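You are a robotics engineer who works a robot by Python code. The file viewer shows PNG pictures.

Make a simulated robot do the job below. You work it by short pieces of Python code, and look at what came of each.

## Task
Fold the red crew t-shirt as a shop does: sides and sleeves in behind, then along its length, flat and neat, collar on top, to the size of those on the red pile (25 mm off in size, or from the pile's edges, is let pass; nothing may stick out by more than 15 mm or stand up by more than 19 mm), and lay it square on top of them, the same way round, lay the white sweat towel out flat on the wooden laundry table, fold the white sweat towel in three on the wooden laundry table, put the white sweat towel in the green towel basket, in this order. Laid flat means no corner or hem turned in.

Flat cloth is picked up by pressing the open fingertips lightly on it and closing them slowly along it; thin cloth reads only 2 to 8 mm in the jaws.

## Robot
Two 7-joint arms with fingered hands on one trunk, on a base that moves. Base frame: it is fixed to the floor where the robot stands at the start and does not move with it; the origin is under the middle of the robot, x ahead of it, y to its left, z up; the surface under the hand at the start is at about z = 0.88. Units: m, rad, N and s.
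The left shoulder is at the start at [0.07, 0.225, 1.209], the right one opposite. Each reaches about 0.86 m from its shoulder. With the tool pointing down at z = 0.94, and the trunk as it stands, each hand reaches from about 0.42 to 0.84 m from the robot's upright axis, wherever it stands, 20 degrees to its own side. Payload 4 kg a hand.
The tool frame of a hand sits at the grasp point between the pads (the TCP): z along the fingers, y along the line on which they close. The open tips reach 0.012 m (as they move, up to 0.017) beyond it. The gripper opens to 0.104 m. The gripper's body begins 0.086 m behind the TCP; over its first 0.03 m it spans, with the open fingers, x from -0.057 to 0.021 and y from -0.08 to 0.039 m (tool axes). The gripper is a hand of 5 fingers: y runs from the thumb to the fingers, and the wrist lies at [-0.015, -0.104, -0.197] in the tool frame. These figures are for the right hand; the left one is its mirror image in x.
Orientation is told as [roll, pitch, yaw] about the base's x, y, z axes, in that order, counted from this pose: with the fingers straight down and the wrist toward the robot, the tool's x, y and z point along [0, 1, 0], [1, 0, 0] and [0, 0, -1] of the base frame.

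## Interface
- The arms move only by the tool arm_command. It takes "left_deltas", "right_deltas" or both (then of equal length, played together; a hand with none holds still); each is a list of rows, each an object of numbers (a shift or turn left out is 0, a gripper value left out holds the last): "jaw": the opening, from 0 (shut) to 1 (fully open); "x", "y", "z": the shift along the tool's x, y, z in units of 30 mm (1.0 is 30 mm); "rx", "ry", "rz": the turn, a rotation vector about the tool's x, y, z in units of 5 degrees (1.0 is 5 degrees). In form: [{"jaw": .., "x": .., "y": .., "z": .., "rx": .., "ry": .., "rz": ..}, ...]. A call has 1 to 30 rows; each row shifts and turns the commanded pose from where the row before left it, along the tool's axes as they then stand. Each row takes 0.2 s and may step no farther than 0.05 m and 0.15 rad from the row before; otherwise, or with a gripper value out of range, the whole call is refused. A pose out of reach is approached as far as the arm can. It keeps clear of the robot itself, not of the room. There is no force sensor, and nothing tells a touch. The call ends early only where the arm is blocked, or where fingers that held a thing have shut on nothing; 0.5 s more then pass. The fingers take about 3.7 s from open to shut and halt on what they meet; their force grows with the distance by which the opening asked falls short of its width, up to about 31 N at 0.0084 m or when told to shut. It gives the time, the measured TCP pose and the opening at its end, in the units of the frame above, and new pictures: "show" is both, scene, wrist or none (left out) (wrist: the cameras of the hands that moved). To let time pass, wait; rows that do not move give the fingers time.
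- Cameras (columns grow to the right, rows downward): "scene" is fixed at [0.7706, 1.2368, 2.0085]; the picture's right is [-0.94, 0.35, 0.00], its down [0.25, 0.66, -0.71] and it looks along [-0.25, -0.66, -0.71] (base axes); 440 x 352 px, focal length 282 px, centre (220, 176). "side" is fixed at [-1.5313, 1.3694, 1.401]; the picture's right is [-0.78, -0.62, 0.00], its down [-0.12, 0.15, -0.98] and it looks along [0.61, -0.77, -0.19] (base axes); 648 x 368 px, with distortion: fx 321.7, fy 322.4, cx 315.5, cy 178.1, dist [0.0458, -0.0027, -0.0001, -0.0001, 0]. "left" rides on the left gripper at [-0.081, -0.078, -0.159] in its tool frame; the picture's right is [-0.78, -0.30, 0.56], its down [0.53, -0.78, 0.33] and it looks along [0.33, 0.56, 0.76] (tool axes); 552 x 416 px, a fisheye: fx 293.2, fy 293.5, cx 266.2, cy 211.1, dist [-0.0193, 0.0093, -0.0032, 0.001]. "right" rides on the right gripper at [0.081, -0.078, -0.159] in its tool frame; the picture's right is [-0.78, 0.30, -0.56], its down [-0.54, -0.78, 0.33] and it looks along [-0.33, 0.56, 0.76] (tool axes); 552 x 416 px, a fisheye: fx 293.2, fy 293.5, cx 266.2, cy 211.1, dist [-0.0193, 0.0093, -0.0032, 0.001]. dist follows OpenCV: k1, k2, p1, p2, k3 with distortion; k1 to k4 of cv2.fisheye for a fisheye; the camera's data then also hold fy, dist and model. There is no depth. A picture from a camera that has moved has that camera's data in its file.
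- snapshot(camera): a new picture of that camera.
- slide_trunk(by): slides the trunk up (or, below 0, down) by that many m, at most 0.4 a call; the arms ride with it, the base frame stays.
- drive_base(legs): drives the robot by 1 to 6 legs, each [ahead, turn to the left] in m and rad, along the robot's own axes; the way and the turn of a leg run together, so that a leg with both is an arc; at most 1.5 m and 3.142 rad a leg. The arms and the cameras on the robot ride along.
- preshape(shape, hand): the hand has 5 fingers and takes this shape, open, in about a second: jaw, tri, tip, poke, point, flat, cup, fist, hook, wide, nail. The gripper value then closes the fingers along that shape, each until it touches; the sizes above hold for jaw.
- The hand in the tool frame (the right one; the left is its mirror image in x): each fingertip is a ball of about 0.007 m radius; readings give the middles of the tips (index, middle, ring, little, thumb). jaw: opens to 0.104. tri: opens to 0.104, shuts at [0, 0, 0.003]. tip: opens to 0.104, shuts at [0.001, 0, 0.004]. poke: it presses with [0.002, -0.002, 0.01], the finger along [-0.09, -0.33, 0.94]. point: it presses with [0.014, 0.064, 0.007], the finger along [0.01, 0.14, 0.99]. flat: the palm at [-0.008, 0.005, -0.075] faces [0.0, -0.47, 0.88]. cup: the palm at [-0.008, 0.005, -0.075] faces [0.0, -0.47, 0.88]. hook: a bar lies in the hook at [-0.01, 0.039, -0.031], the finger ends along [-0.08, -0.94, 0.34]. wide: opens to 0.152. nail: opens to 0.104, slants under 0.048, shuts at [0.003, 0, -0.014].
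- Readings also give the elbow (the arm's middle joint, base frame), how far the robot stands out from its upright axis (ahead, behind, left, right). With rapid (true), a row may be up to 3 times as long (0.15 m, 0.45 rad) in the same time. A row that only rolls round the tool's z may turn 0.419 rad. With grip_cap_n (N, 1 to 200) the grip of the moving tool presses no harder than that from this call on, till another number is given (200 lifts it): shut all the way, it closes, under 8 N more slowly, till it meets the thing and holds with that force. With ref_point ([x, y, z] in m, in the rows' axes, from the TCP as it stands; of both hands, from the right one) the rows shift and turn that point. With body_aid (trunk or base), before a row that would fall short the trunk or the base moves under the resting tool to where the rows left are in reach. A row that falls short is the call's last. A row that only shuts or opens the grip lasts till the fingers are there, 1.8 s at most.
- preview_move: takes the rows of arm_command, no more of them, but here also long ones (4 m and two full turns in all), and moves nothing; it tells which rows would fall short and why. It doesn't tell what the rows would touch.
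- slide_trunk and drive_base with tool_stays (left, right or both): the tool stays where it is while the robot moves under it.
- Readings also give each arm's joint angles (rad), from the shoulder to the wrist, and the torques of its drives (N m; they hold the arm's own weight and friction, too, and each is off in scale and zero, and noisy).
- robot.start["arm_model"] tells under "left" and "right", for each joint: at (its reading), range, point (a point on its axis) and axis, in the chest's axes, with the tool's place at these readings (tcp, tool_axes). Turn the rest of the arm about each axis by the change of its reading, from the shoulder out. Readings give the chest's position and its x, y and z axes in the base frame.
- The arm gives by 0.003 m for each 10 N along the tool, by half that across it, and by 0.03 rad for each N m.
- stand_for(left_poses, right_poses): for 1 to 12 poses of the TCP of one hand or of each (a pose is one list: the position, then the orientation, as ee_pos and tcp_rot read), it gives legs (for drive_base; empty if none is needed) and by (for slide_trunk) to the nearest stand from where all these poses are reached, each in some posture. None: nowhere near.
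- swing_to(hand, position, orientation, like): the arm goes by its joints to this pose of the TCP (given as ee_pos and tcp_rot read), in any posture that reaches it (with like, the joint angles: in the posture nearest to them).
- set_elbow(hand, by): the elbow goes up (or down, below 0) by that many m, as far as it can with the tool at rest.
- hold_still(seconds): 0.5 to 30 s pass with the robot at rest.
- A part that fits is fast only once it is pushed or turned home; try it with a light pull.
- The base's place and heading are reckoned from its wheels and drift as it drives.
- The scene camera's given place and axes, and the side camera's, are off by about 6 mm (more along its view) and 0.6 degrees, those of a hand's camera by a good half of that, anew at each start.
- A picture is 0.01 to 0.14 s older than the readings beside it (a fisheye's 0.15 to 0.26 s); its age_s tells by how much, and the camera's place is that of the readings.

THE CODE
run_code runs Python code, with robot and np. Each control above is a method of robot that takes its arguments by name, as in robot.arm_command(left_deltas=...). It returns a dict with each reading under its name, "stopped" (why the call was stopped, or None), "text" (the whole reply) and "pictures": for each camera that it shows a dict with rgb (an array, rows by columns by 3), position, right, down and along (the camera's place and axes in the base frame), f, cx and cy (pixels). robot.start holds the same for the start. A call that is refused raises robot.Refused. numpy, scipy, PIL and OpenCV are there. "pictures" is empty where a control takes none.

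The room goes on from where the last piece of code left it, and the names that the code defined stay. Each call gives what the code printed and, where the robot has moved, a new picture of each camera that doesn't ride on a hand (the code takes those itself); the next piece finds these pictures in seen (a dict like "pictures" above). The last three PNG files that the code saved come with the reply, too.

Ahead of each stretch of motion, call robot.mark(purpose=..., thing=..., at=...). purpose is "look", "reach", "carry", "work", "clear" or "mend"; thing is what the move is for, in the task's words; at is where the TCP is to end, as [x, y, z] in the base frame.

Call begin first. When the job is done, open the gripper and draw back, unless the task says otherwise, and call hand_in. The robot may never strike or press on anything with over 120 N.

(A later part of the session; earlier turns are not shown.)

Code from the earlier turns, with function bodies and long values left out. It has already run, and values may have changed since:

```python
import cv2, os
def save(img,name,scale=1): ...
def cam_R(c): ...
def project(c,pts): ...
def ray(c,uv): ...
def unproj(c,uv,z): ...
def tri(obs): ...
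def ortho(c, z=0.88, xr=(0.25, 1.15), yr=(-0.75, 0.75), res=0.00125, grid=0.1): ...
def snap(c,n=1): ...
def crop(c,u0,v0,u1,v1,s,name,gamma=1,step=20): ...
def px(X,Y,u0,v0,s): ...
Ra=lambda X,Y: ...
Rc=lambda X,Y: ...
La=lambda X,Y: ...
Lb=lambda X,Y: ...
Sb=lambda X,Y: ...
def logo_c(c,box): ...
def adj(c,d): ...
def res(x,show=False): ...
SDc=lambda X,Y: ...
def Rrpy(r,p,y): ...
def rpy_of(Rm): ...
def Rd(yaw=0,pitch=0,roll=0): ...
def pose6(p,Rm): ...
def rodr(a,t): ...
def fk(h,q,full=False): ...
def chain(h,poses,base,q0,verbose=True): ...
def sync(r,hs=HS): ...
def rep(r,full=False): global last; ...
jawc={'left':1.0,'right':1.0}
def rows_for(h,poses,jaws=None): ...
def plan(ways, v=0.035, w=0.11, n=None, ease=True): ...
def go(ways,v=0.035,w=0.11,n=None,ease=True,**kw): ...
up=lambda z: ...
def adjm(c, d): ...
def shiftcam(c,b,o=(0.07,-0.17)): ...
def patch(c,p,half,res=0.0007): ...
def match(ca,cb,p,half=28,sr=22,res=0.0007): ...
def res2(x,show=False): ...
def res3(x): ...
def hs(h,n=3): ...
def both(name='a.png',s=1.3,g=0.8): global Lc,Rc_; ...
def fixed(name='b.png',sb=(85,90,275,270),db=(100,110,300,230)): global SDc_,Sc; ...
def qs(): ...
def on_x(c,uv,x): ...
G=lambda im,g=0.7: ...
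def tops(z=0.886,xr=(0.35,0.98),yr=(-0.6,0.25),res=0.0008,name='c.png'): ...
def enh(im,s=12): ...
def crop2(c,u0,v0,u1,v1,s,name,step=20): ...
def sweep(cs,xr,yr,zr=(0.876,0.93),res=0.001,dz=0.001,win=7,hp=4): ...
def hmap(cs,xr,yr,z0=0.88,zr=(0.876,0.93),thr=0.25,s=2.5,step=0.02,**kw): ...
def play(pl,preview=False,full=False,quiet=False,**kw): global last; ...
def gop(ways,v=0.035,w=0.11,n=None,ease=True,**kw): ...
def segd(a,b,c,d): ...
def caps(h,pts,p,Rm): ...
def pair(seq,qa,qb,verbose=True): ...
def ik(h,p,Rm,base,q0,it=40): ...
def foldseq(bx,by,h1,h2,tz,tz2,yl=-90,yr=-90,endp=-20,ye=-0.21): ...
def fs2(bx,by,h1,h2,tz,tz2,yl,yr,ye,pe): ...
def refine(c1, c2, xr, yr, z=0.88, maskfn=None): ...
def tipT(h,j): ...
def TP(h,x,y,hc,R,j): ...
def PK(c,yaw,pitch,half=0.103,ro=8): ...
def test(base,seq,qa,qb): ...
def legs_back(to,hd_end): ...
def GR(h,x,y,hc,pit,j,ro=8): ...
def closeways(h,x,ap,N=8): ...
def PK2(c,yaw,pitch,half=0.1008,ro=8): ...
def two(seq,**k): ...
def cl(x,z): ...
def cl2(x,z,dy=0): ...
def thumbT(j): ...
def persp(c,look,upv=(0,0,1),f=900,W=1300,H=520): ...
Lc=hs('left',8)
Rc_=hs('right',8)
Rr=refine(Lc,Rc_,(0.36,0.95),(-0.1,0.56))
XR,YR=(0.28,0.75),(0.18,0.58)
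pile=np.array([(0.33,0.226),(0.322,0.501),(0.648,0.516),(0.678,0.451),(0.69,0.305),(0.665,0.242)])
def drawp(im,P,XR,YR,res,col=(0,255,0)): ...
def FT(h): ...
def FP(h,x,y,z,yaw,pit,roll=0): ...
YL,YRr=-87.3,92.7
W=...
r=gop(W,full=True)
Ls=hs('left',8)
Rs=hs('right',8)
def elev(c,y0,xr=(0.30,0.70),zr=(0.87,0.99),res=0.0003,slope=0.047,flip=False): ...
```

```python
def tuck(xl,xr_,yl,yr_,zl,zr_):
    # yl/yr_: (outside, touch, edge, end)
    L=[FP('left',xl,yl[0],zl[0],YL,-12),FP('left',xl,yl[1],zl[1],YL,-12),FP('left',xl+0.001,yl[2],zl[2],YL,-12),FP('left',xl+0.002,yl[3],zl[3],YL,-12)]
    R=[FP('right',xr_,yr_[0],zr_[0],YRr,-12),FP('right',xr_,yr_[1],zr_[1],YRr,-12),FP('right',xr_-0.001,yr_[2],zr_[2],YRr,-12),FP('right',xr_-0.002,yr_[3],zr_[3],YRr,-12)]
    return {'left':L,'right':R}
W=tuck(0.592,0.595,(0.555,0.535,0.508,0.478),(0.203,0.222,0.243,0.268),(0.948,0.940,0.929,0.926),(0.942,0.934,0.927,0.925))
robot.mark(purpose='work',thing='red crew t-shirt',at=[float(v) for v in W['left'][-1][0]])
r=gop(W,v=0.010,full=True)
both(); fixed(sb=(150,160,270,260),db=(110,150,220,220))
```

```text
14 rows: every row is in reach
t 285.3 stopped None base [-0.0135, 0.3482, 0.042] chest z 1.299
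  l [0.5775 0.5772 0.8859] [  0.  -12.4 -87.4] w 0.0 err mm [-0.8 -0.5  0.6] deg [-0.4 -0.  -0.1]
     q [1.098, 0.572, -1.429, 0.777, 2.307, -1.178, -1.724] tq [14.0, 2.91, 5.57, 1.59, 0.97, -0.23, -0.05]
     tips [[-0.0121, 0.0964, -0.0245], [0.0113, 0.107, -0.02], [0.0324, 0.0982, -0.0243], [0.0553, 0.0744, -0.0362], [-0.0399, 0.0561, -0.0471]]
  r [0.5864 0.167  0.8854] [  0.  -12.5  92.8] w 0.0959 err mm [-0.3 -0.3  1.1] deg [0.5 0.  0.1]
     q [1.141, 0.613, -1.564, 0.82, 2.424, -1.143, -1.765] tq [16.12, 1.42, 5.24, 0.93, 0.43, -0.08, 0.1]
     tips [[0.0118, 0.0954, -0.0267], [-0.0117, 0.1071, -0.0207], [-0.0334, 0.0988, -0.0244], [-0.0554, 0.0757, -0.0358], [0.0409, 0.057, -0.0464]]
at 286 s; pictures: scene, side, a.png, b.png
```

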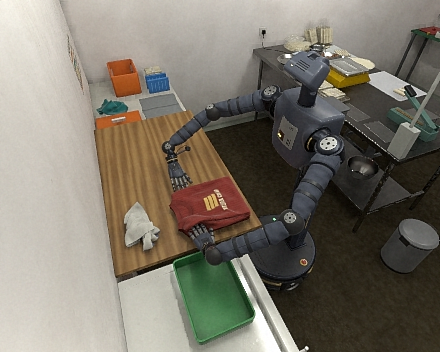

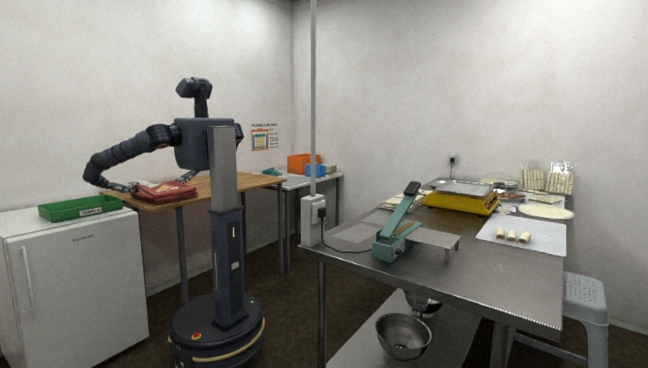

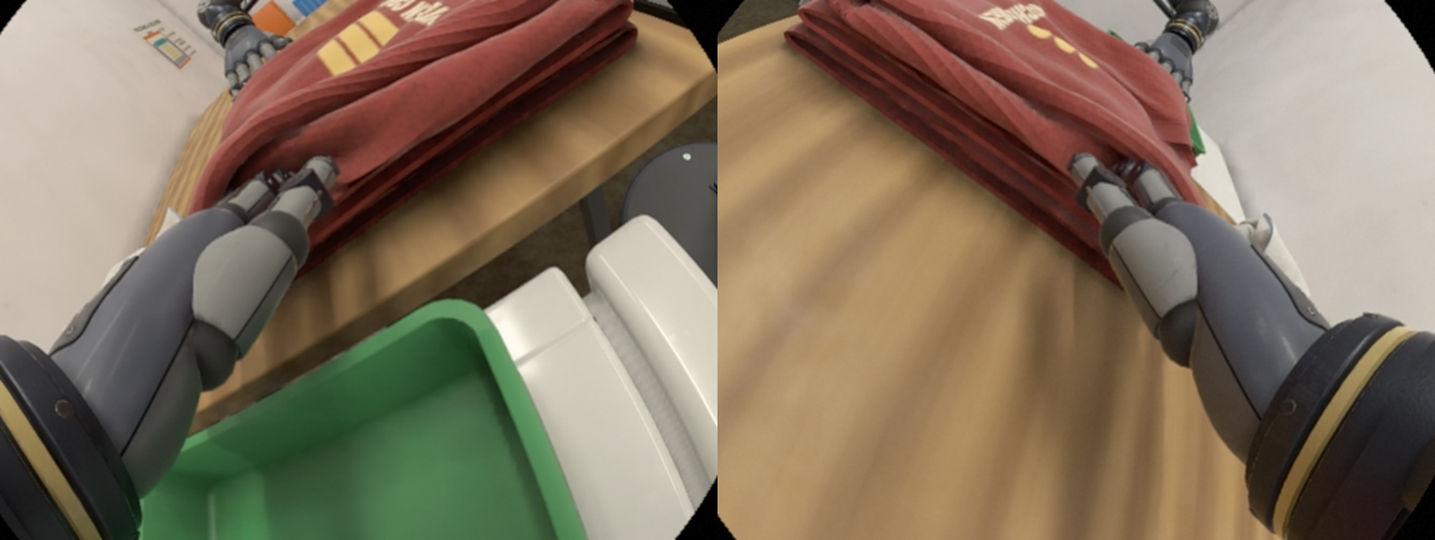

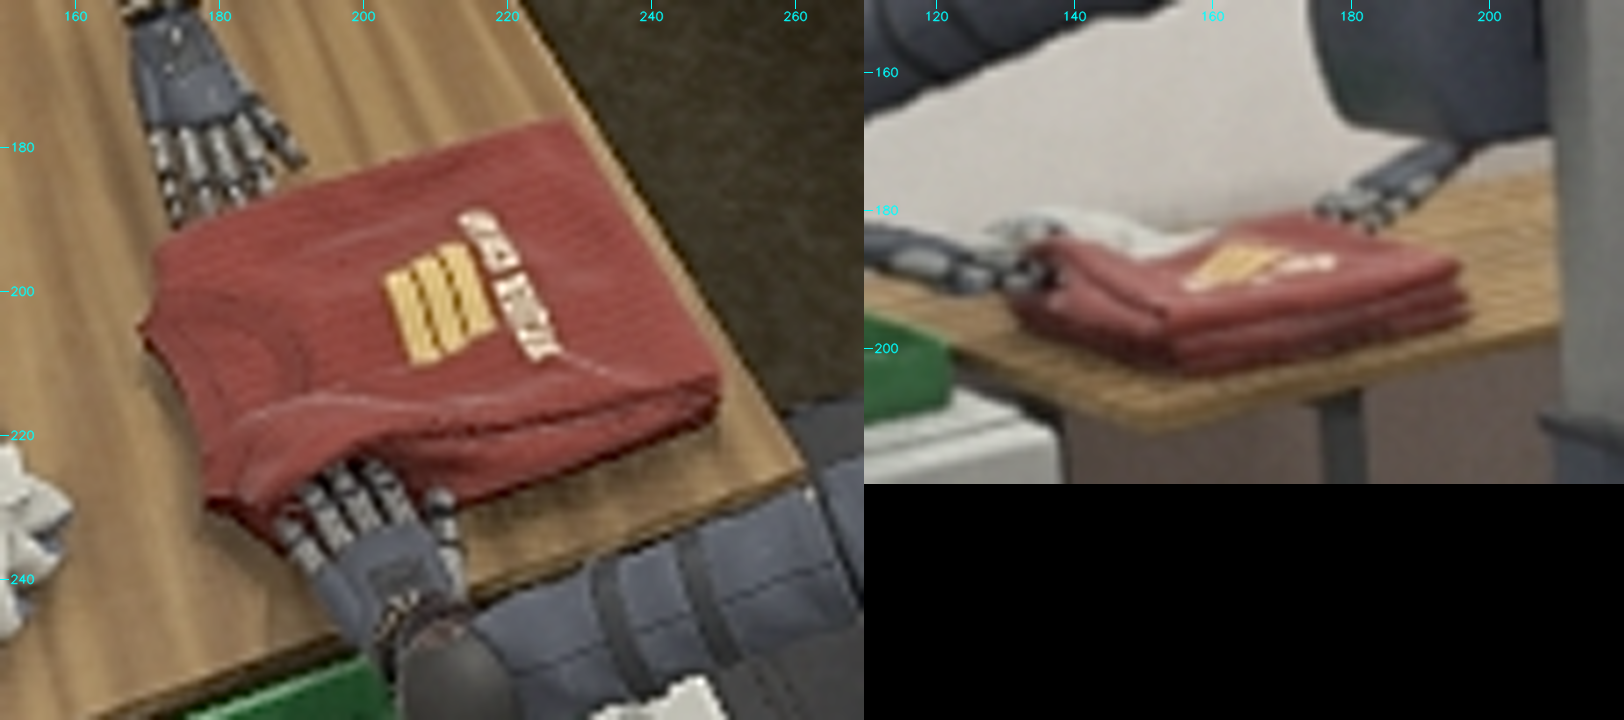

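```python
W={'left':[FP('left',0.594,0.481,0.936,YL,-12),FP('left',0.592,0.535,0.944,YL,-12),FP('left',0.585,0.562,0.950,YL,-12),FP('left',0.52,0.57,0.955,YL,-12)],
   'right':[FP('right',0.593,0.265,0.934,YRr,-12),FP('right',0.595,0.222,0.940,YRr,-12),FP('right',0.59,0.197,0.946,YRr,-12),FP('right',0.525,0.187,0.95,YRr,-12)]}
robot.mark(purpose='clear',thing='red crew t-shirt',at=[float(v) for v in W['left'][-1][0]])
r=gop(W,v=0.016)
both(); fixed(sb=(150,160,270,260),db=(110,150,220,220))
save(np.concatenate([elev(Lc,0.512,flip=True),elev(Rc_,0.236)],0),'c.png')
```

```text
12 rows: every row is in reach
t 288.6 stopped None base [-0.0135, 0.3482, 0.042] chest z 1.2993
  l [0.5043 0.669  0.9144] [ -0.1 -12.  -87.4] w 0.0 err mm [ 0.  -0.7  0.1] deg [-0.   0.1 -0.1]
  r [0.5187 0.0858 0.9095] [  0.  -11.9  92.8] w 0.0959 err mm [-0.  -0.5  0.2] deg [-0.1 -0.   0.1]
at 289 s; pictures: scene, side, a.png, b.png, c.png
```

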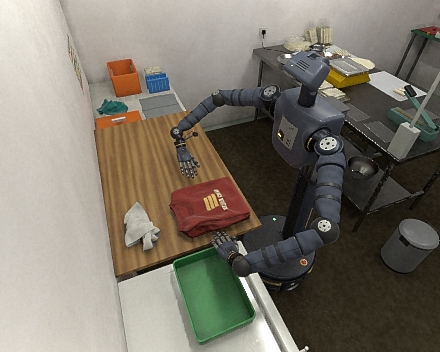

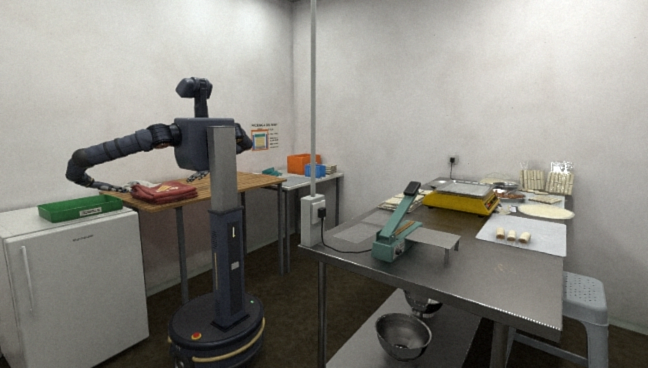

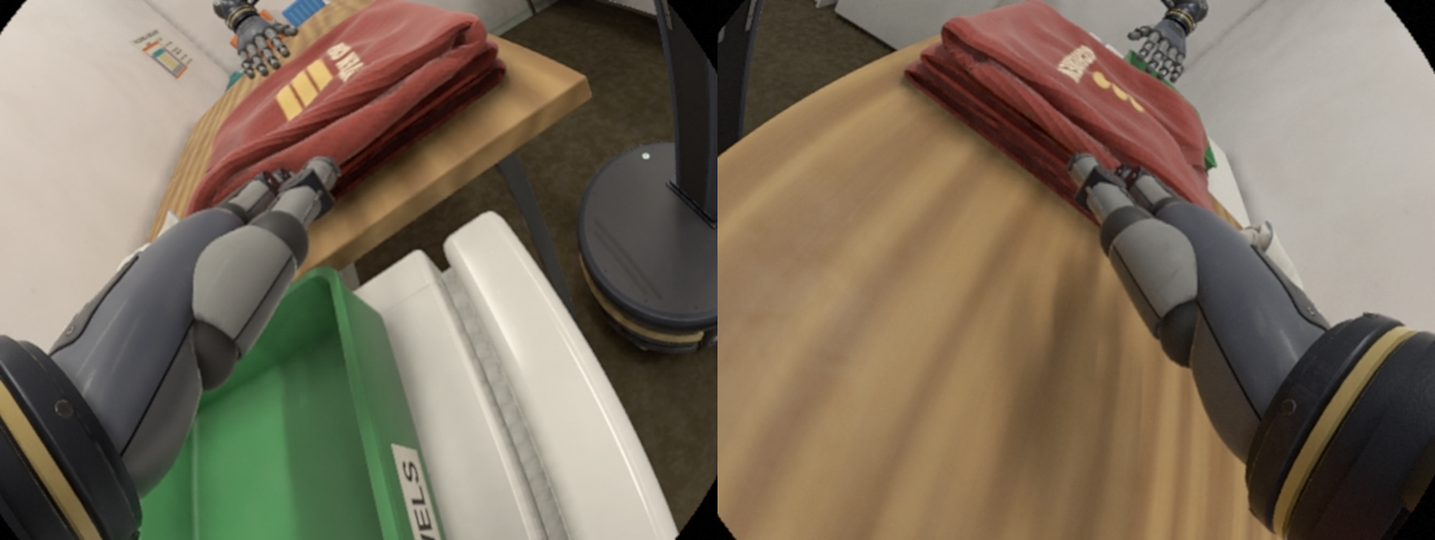

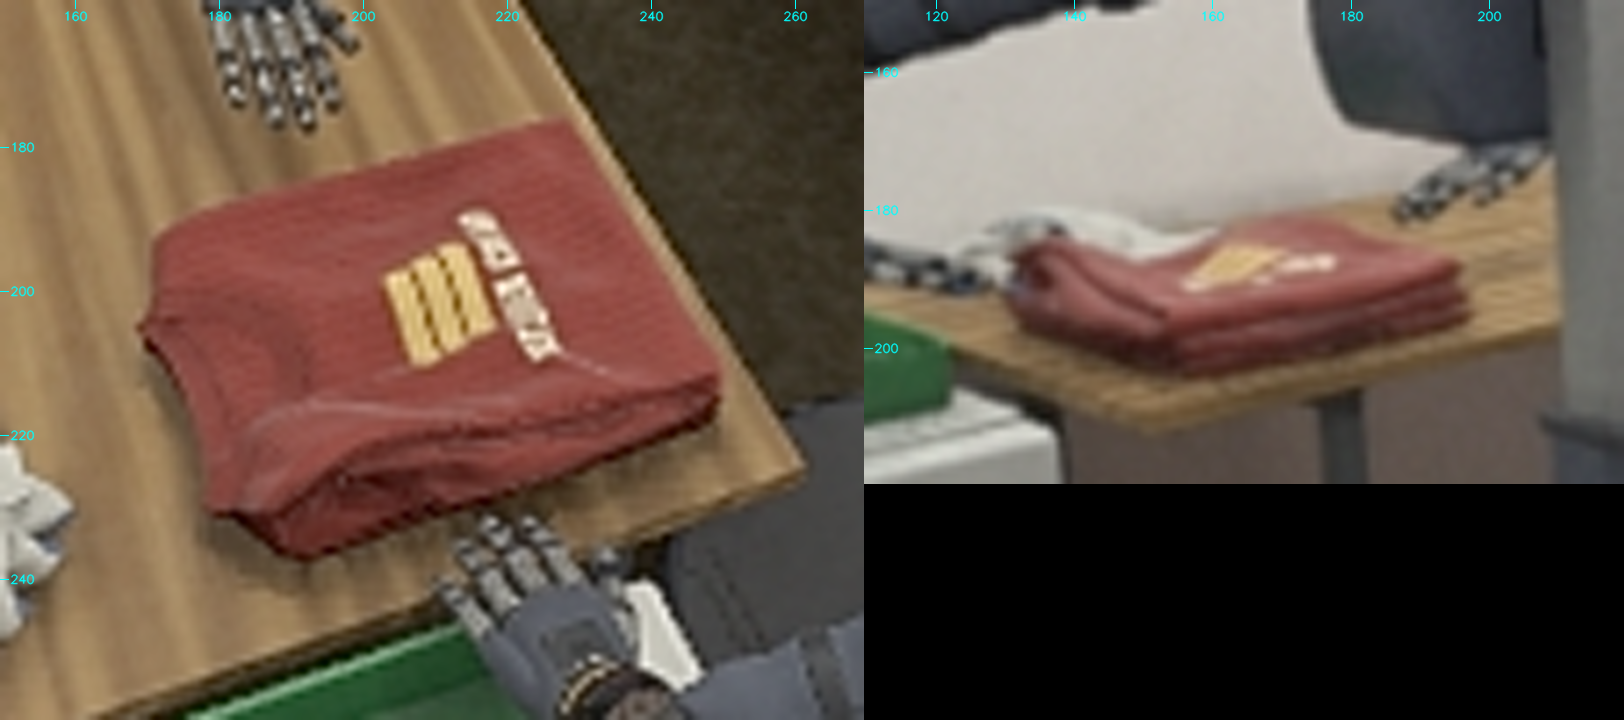

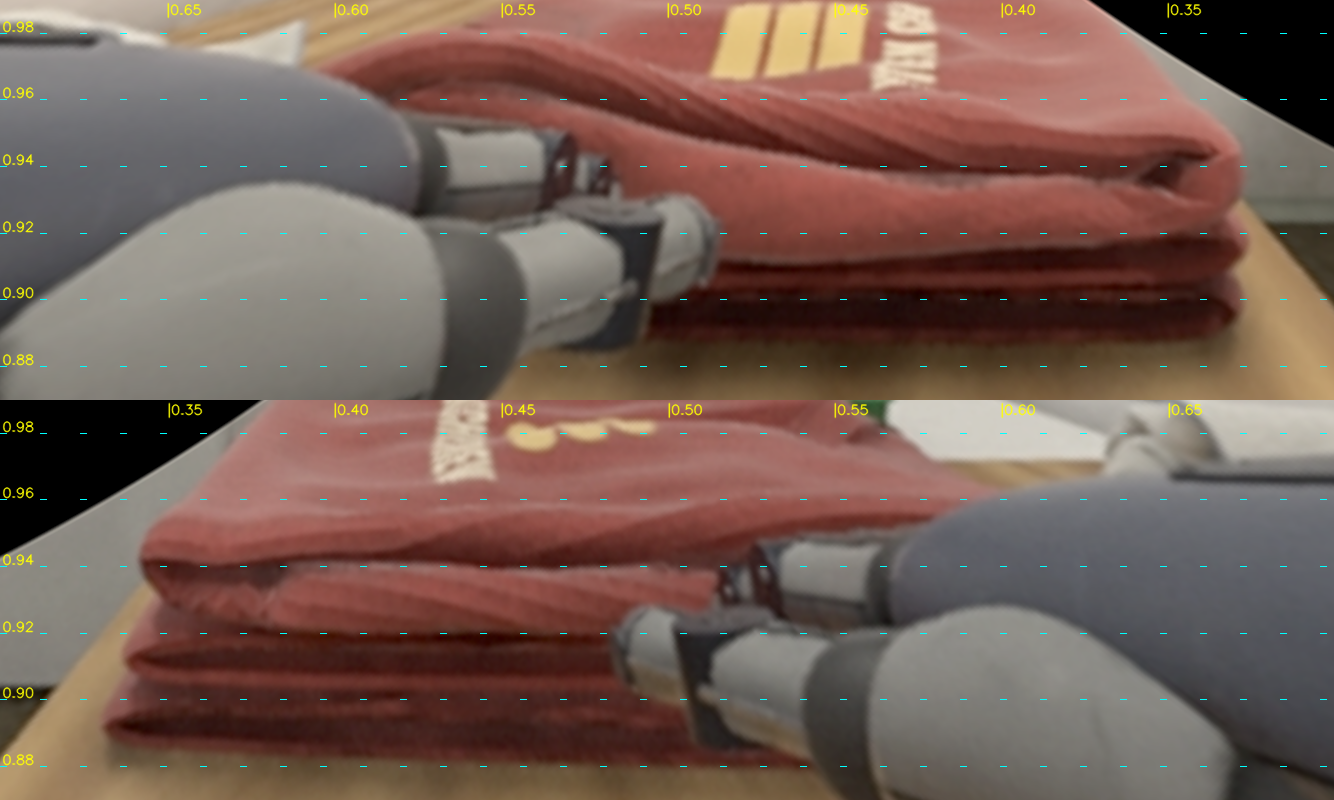

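```python
VL=(np.array([0.615,0.535,1.075]),Rd(-62,5,0),1.0); VR=(np.array([0.625,0.222,1.075]),Rd(66,5,0),1.0)
W={'left':[FP('left',0.54,0.55,1.02,-82,-8),VL],'right':[FP('right',0.545,0.205,1.02,86,-8),VR]}
robot.mark(purpose='look',thing='red crew t-shirt',at=[0.615,0.535,1.075])
r=gop(W)
def meas():
    global Lc,Rc_,Rr
    Lc=hs('left',8); Rc_=hs('right',8)
    Rr=refine(Lc,Rc_,(0.36,0.95),(-0.1,0.56))
    a=ortho(Lc,0.928,XR,YR,0.0006,0.05); b=ortho(Rc_,0.928,XR,YR,0.0006,0.05)
    save(np.concatenate([drawp(a,pile,XR,YR,0.0006),drawp(b,pile,XR,YR,0.0006)],1),'b.png')
    save(hmap([Lc,Rr],(0.36,0.70),(0.20,0.55),z0=0.914,zr=(0.915,0.985)),'a.png')
    print(Lc['position'],Rc_['position'])
meas()
```

```text
10 rows: every row is in reach
t 291.7 stopped None base [-0.0135, 0.3482, 0.042] chest z 1.2988
  l [0.615  0.5349 1.075 ] [  0.    4.9 -62.1] w 0.0 err mm [ 0.  -0.1  0. ] deg [-0.1 -0.  -0.1]
  r [0.6248 0.2209 1.0735] [-0.1  5.  66.1] w 0.0959 err mm [-0.2 -1.1 -1.5] deg [-0.  -0.1  0.1]
refine 26386 [-0.6 -3.4  4.8 -0.7  2.3  2.1]
[0.51175209 0.55242718 1.23420594] [0.52344897 0.19008769 1.24033599]
at 292 s; pictures: scene, side, b.png, a.png
```

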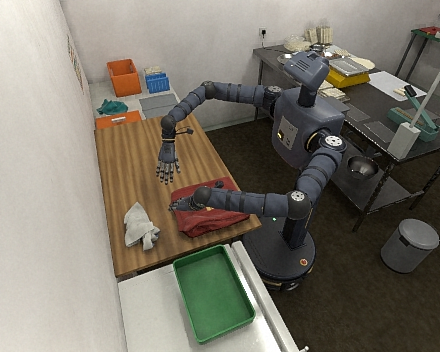

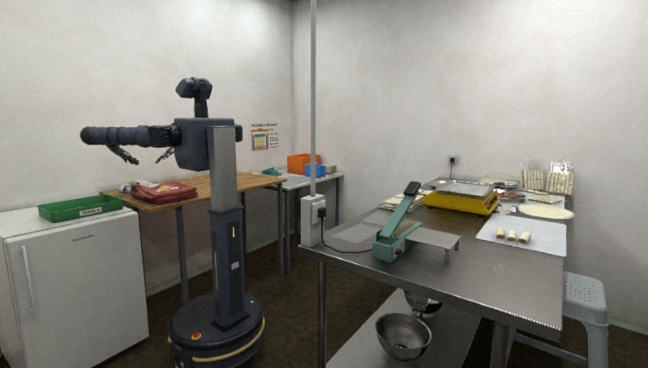

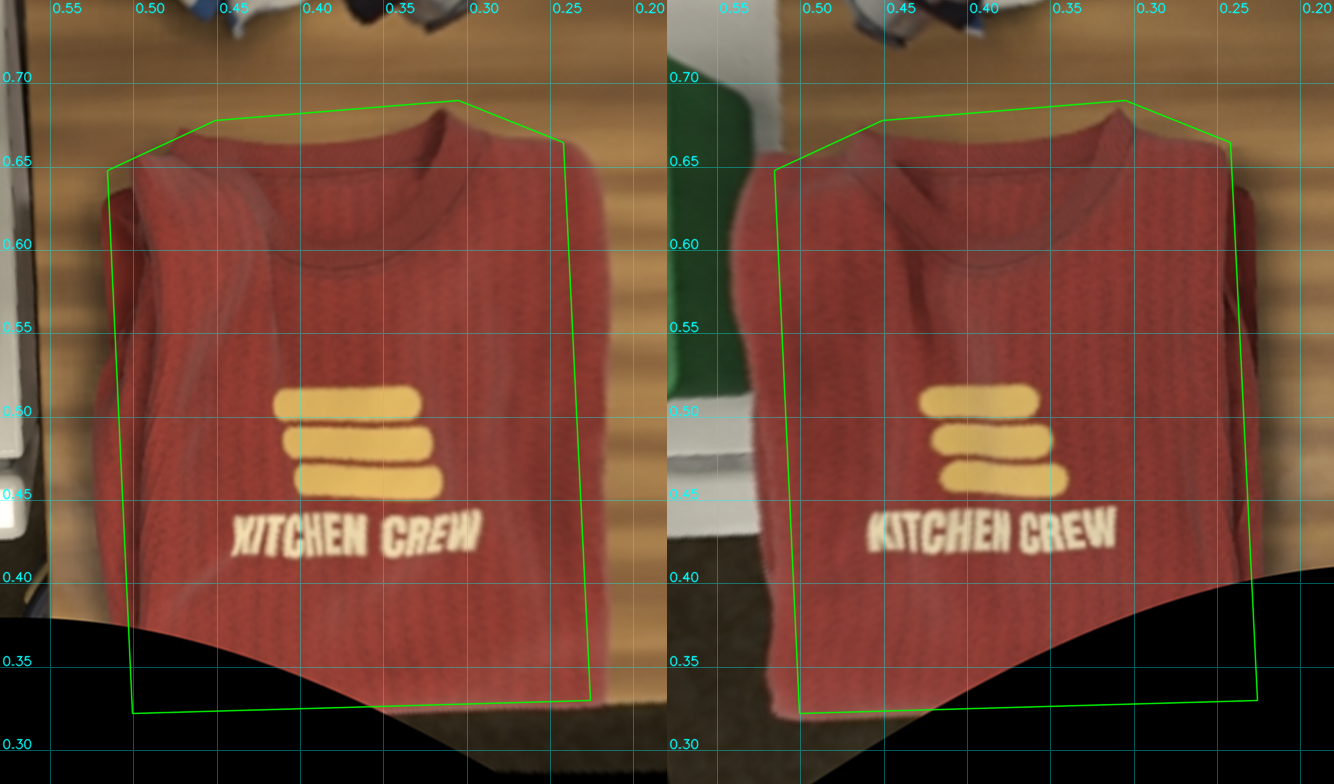

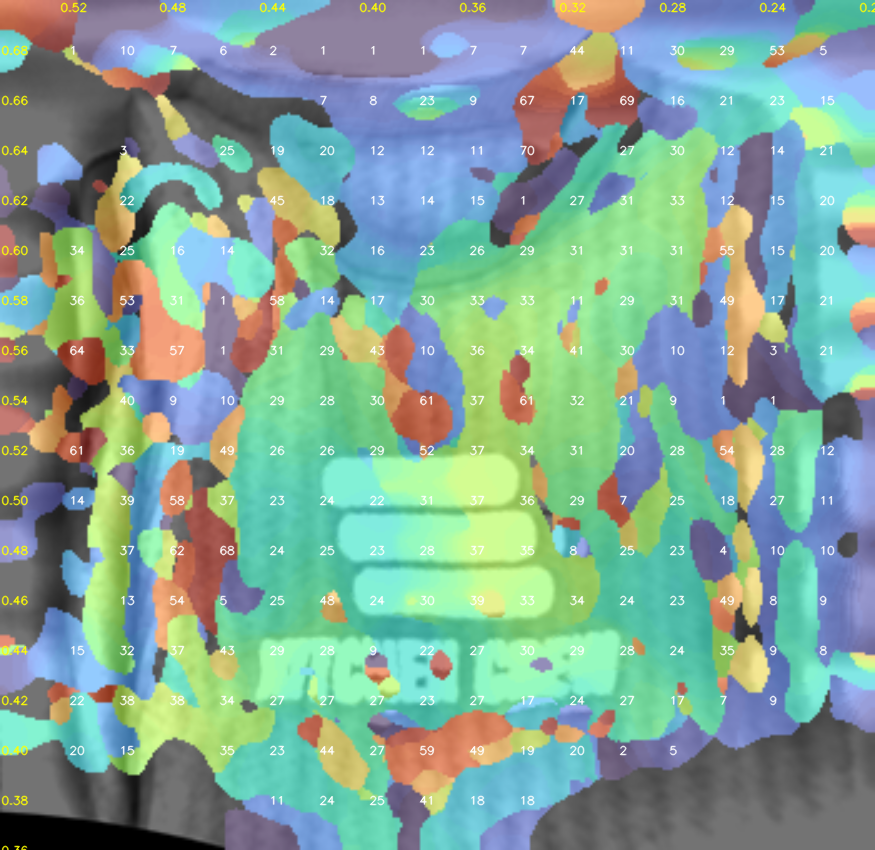

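```python
W0={'left':[FP('left',0.50,0.55,1.00,-84,-10)],'right':[FP('right',0.50,0.195,1.00,88,-10)]}
W=tuck(0.465,0.462,(0.542,0.522,0.503,0.484),(0.204,0.222,0.238,0.253),(0.945,0.936,0.929,0.927),(0.943,0.934,0.928,0.927))
for h in W: W0[h].append(W[h][0]); W[h]=W[h][1:]
robot.mark(purpose='reach',thing='red crew t-shirt',at=[float(v) for v in W0['left'][-1][0]])
r=gop(W0)
robot.mark(purpose='work',thing='red crew t-shirt',at=[float(v) for v in W['left'][-1][0]])
r=gop(W,v=0.011)
both()
W={'left':[FP('left',0.467,0.487,0.935,YL,-12),FP('left',0.466,0.53,0.943,YL,-12),FP('left',0.47,0.545,0.96,YL,-14)],
   'right':[FP('right',0.46,0.25,0.934,YRr,-12),FP('right',0.461,0.212,0.941,YRr,-12),FP('right',0.465,0.198,0.958,YRr,-14)]}
robot.mark(purpose='clear',thing='red crew t-shirt',at=[float(v) for v in W['left'][-1][0]])
r=gop(W,v=0.016)
both('c.png'); fixed(sb=(150,160,270,260),db=(110,150,220,220))
```

```text
11 rows: every row is in reach
t 294.9 stopped None base [-0.0135, 0.3482, 0.042] chest z 1.2995
  l [0.4493 0.642  0.9042] [  0.2 -12.1 -87.2] w 0.0 err mm [ 0.   0.3 -0.1] deg [-0.1 -0.2  0.1]
  r [0.4556 0.1034 0.902 ] [ -0.2 -12.1  92.7] w 0.0959 err mm [-0.1  0.1 -0.3] deg [ 0.1 -0.2 -0. ]
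8 rows: every row is in reach
t 297.0 stopped None base [-0.0135, 0.3482, 0.042] chest z 1.2997
  l [0.4515 0.5843 0.887 ] [  0.2 -12.4 -87.2] w 0.0 err mm [0.2 0.6 0.7] deg [-0.4 -0.2  0.1]
  r [0.4533 0.1526 0.8864] [ -0.2 -12.3  92.7] w 0.0959 err mm [-0.4  0.3  0.1] deg [ 0.3 -0.2 -0. ]
7 rows: every row is in reach
t 298.8 stopped None base [-0.0135, 0.3482, 0.042] chest z 1.2996
  l [0.4539 0.643  0.9159] [ -0.1 -14.  -87.2] w 0.0 err mm [-0.5 -0.2  0.1] deg [0.  0.1 0.1]
  r [0.4583 0.0982 0.9132] [  0.1 -14.   92.7] w 0.0959 err mm [-0.4 -0.6 -0.6] deg [-0.   0.1  0. ]
at 299 s; pictures: scene, side, a.png, c.png, b.png
```

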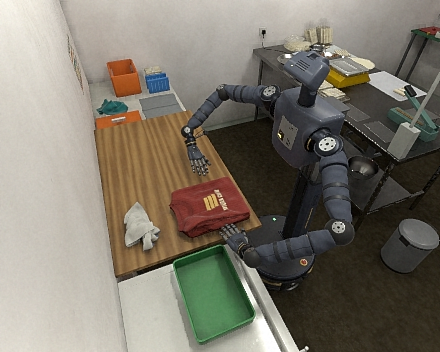

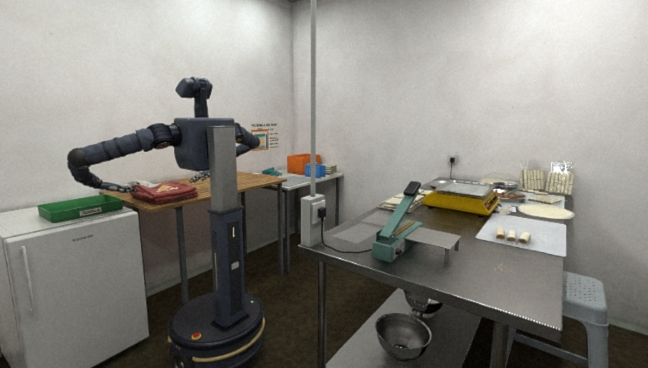

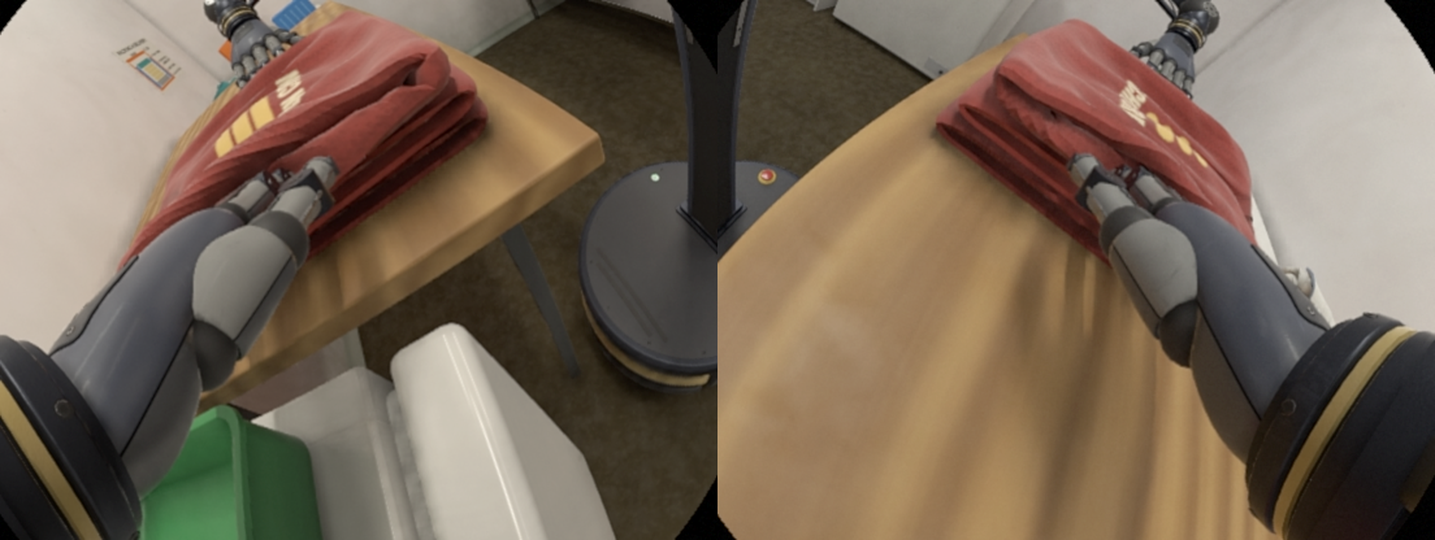

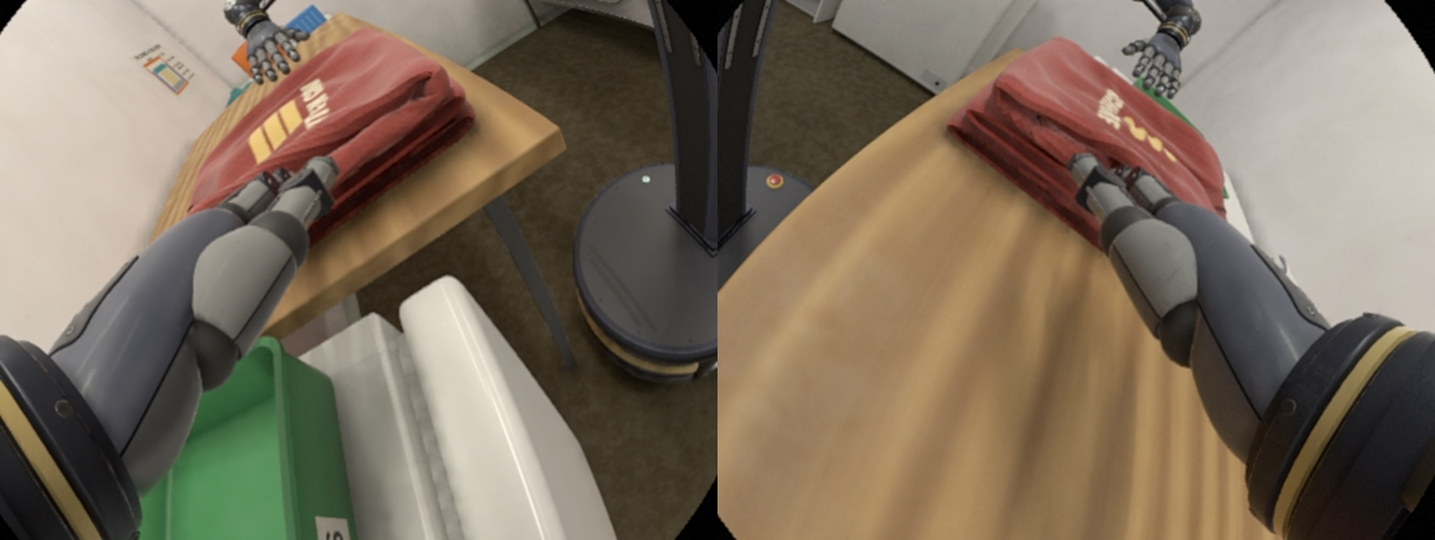

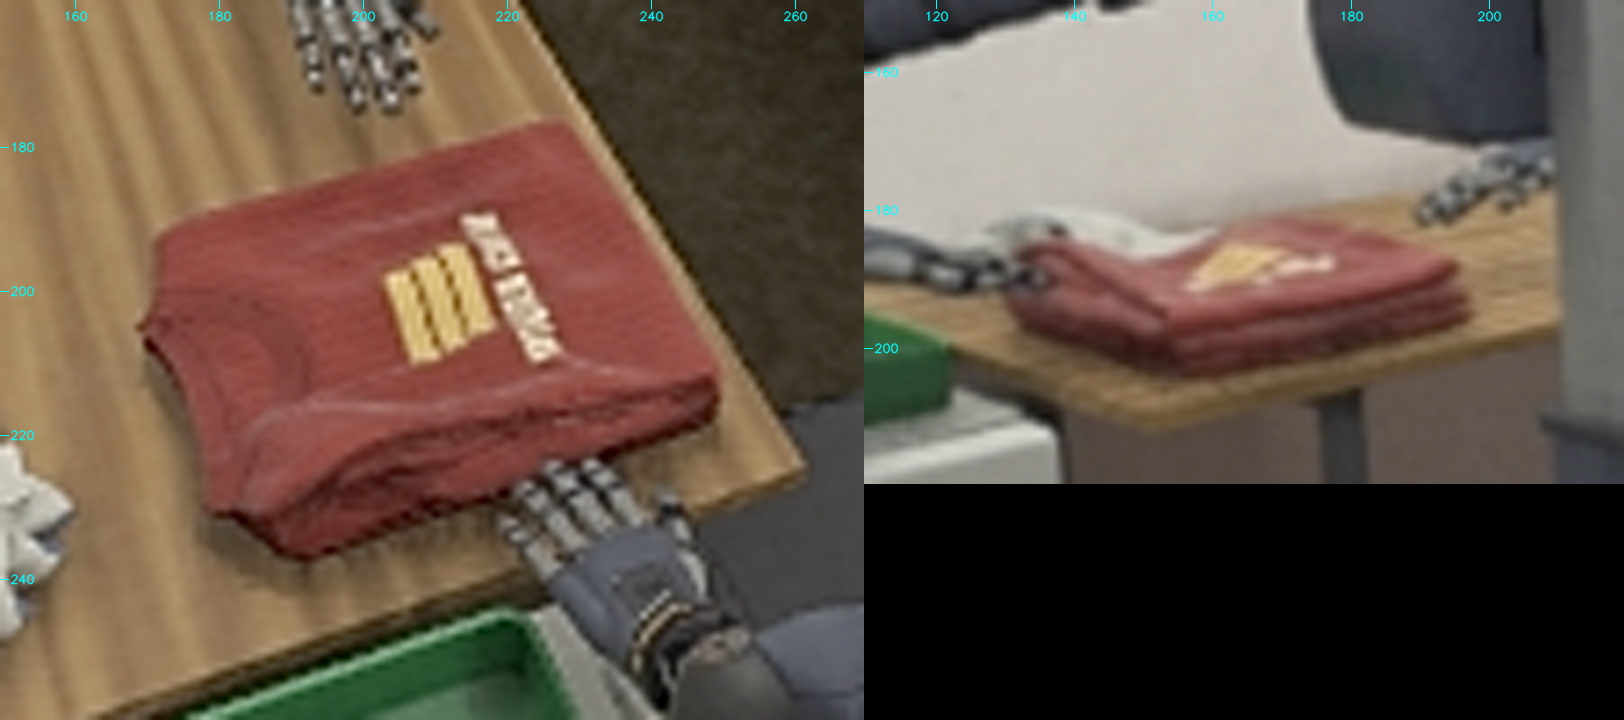

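```python
def pat(xl,yl,xr_,yr_,z=0.931,hi=1.0,pit=-26):
    L=[FP('left',xl,yl,hi,YL,pit),FP('left',xl,yl,z+0.012,YL,pit),FP('left',xl,yl,z,YL,pit)]
    R=[FP('right',xr_,yr_,hi,YRr,pit),FP('right',xr_,yr_,z+0.012,YRr,pit),FP('right',xr_,yr_,z,YRr,pit)]
    return {'left':L,'right':R}
W=pat(0.585,0.425,0.59,0.345)
Wa={'left':[FP('left',0.50,0.52,1.0,YL,-18),W['left'][0]],'right':[FP('right',0.50,0.235,1.0,YRr,-18),W['right'][0]]}
robot.mark(purpose='reach',thing='red crew t-shirt',at=[float(v) for v in W['left'][0][0]])
r=gop(Wa)
robot.mark(purpose='work',thing='red crew t-shirt',at=[float(v) for v in W['left'][-1][0]])
r=gop({h:W[h][1:] for h in W},v=0.012,full=True)
both(); fixed(sb=(150,160,270,260),db=(110,150,220,220))
```

```text
9 rows: every row is in reach
t 301.2 stopped None base [-0.0135, 0.3482, 0.042] chest z 1.2998
  l [0.5695 0.5125 0.9368] [  0.  -25.9 -87.5] w 0.0 err mm [-0.4  0.6  0.6] deg [ 0.1  0.  -0.2]
  r [0.5826 0.2572 0.9356] [ -0.1 -25.9  92.9] w 0.0959 err mm [-0.5  0.1 -0.6] deg [-0.1 -0.1  0.1]
8 rows: every row is in reach
t 303.3 stopped None base [-0.0135, 0.3482, 0.042] chest z 1.2999
  l [0.5697 0.5117 0.871 ] [  0.1 -26.6 -87.5] w 0.0 err mm [-0.2 -0.2  3.8] deg [-0.6 -0.1 -0.1]
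     q [0.965, 0.456, -1.271, 0.656, 2.423, -1.227, -1.876] tq [12.11, 3.13, 3.1, 0.74, -0.15, -0.14, -0.15]
     tips [[-0.0123, 0.0971, -0.0256], [0.0112, 0.1068, -0.0211], [0.0321, 0.0977, -0.0242], [0.0549, 0.0763, -0.037], [-0.0415, 0.0573, -0.0483]]
  r [0.5821 0.2572 0.8696] [ -0.1 -26.4  93. ] w 0.0959 err mm [-1.   0.1  2.4] deg [ 0.4 -0.1  0.2]
     q [0.977, 0.426, -1.306, 0.651, 2.44, -1.204, -1.873] tq [14.87, 0.69, 3.96, 0.8, -0.09, 0.0, -0.11]
     tips [[0.0117, 0.0966, -0.0245], [-0.0107, 0.1073, -0.02], [-0.0334, 0.0988, -0.0244], [-0.0554, 0.0757, -0.0358], [0.0392, 0.0564, -0.0476]]
at 304 s; pictures: scene, side, a.png, b.png
```

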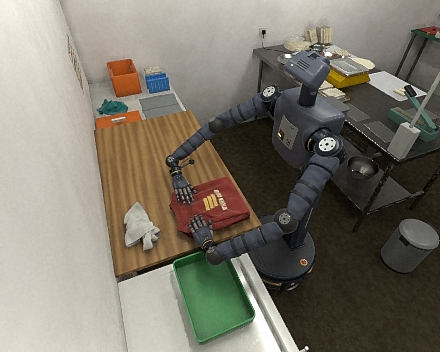

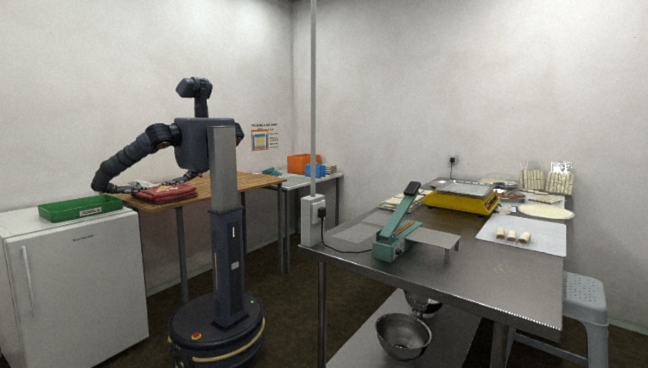

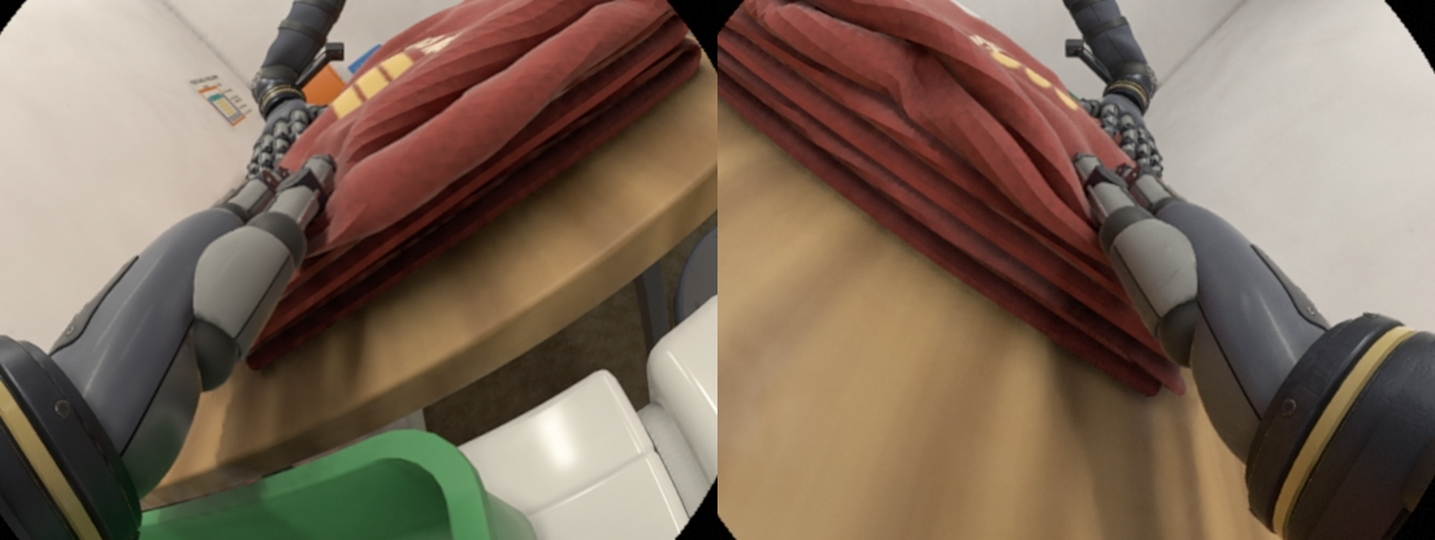

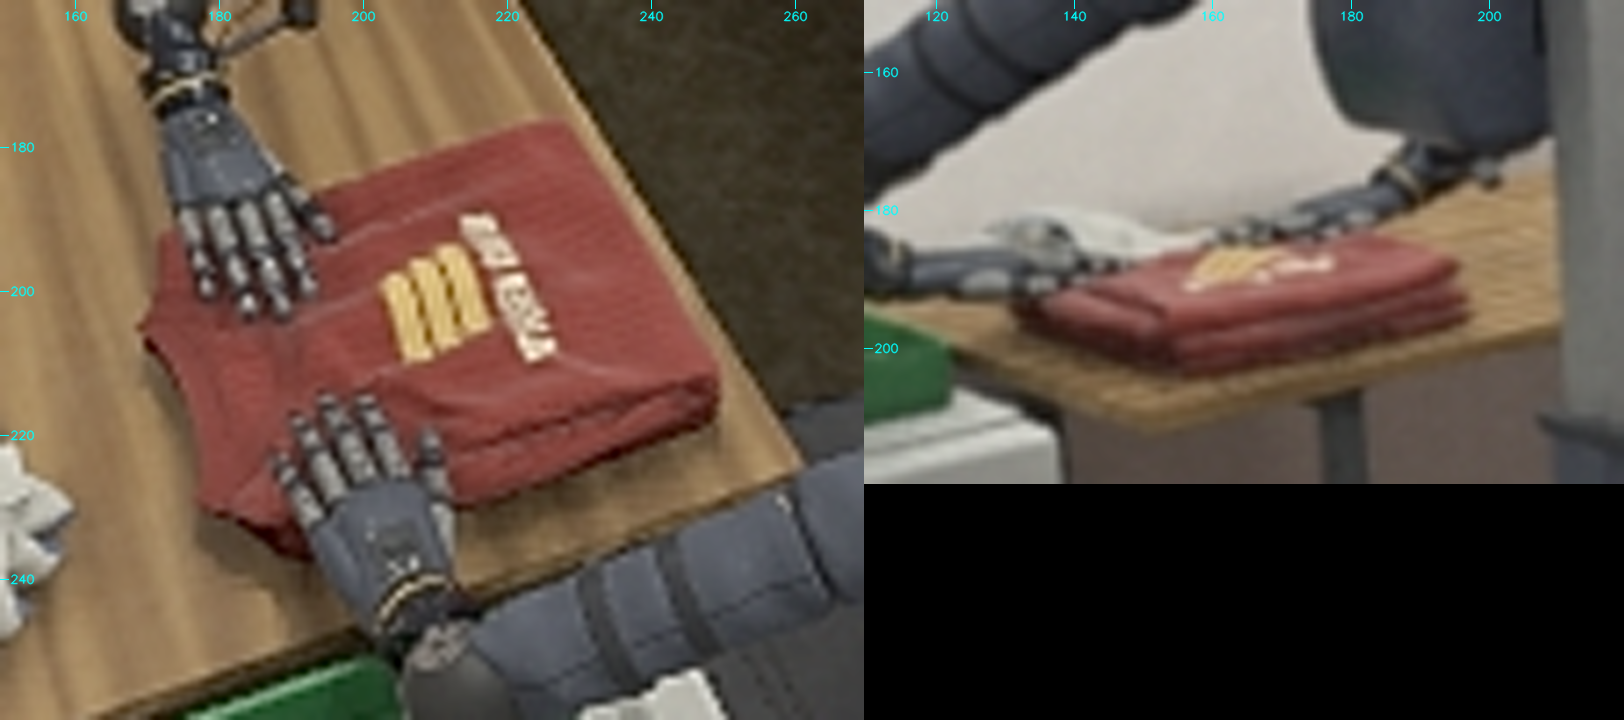

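```python
W1=pat(0.585,0.425,0.59,0.345,hi=0.985); W2=pat(0.49,0.425,0.493,0.365,hi=0.985)
r=gop({h:[W1[h][0],W2[h][0]] for h in W1},v=0.028)
fixed('c.png',sb=(150,160,270,260),db=(110,150,220,220))
r=gop({h:W2[h][1:] for h in W2},v=0.013)
both(); fixed(sb=(150,160,270,260),db=(110,150,220,220))
```

```text
8 rows: every row is in reach
t 307.1 stopped None base [-0.0135, 0.3482, 0.042] chest z 1.2986
  l [0.4745 0.512  0.9215] [  0.1 -25.9 -87.5] w 0.0959 err mm [-0.4  0.1  0.3] deg [ 0.1 -0.1 -0.1]
  r [0.4853 0.2763 0.9205] [ -0.1 -25.8  92.8] w 0.0 err mm [-0.8 -0.8 -0.7] deg [-0.2 -0.1  0.1]
7 rows: every row is in reach
t 309.0 stopped None base [-0.0135, 0.3482, 0.042] chest z 1.2994
  l [0.4746 0.5119 0.8702] [  0.2 -26.4 -87.6] w 0.0959 err mm [-0.3  0.   3. ] deg [-0.4 -0.2 -0.2]
  r [0.4854 0.2778 0.8705] [ -0.2 -26.5  92.9] w 0.0 err mm [-0.7  0.7  3.3] deg [ 0.5 -0.1  0.1]
at 310 s; pictures: scene, side, c.png, a.png, b.png
```

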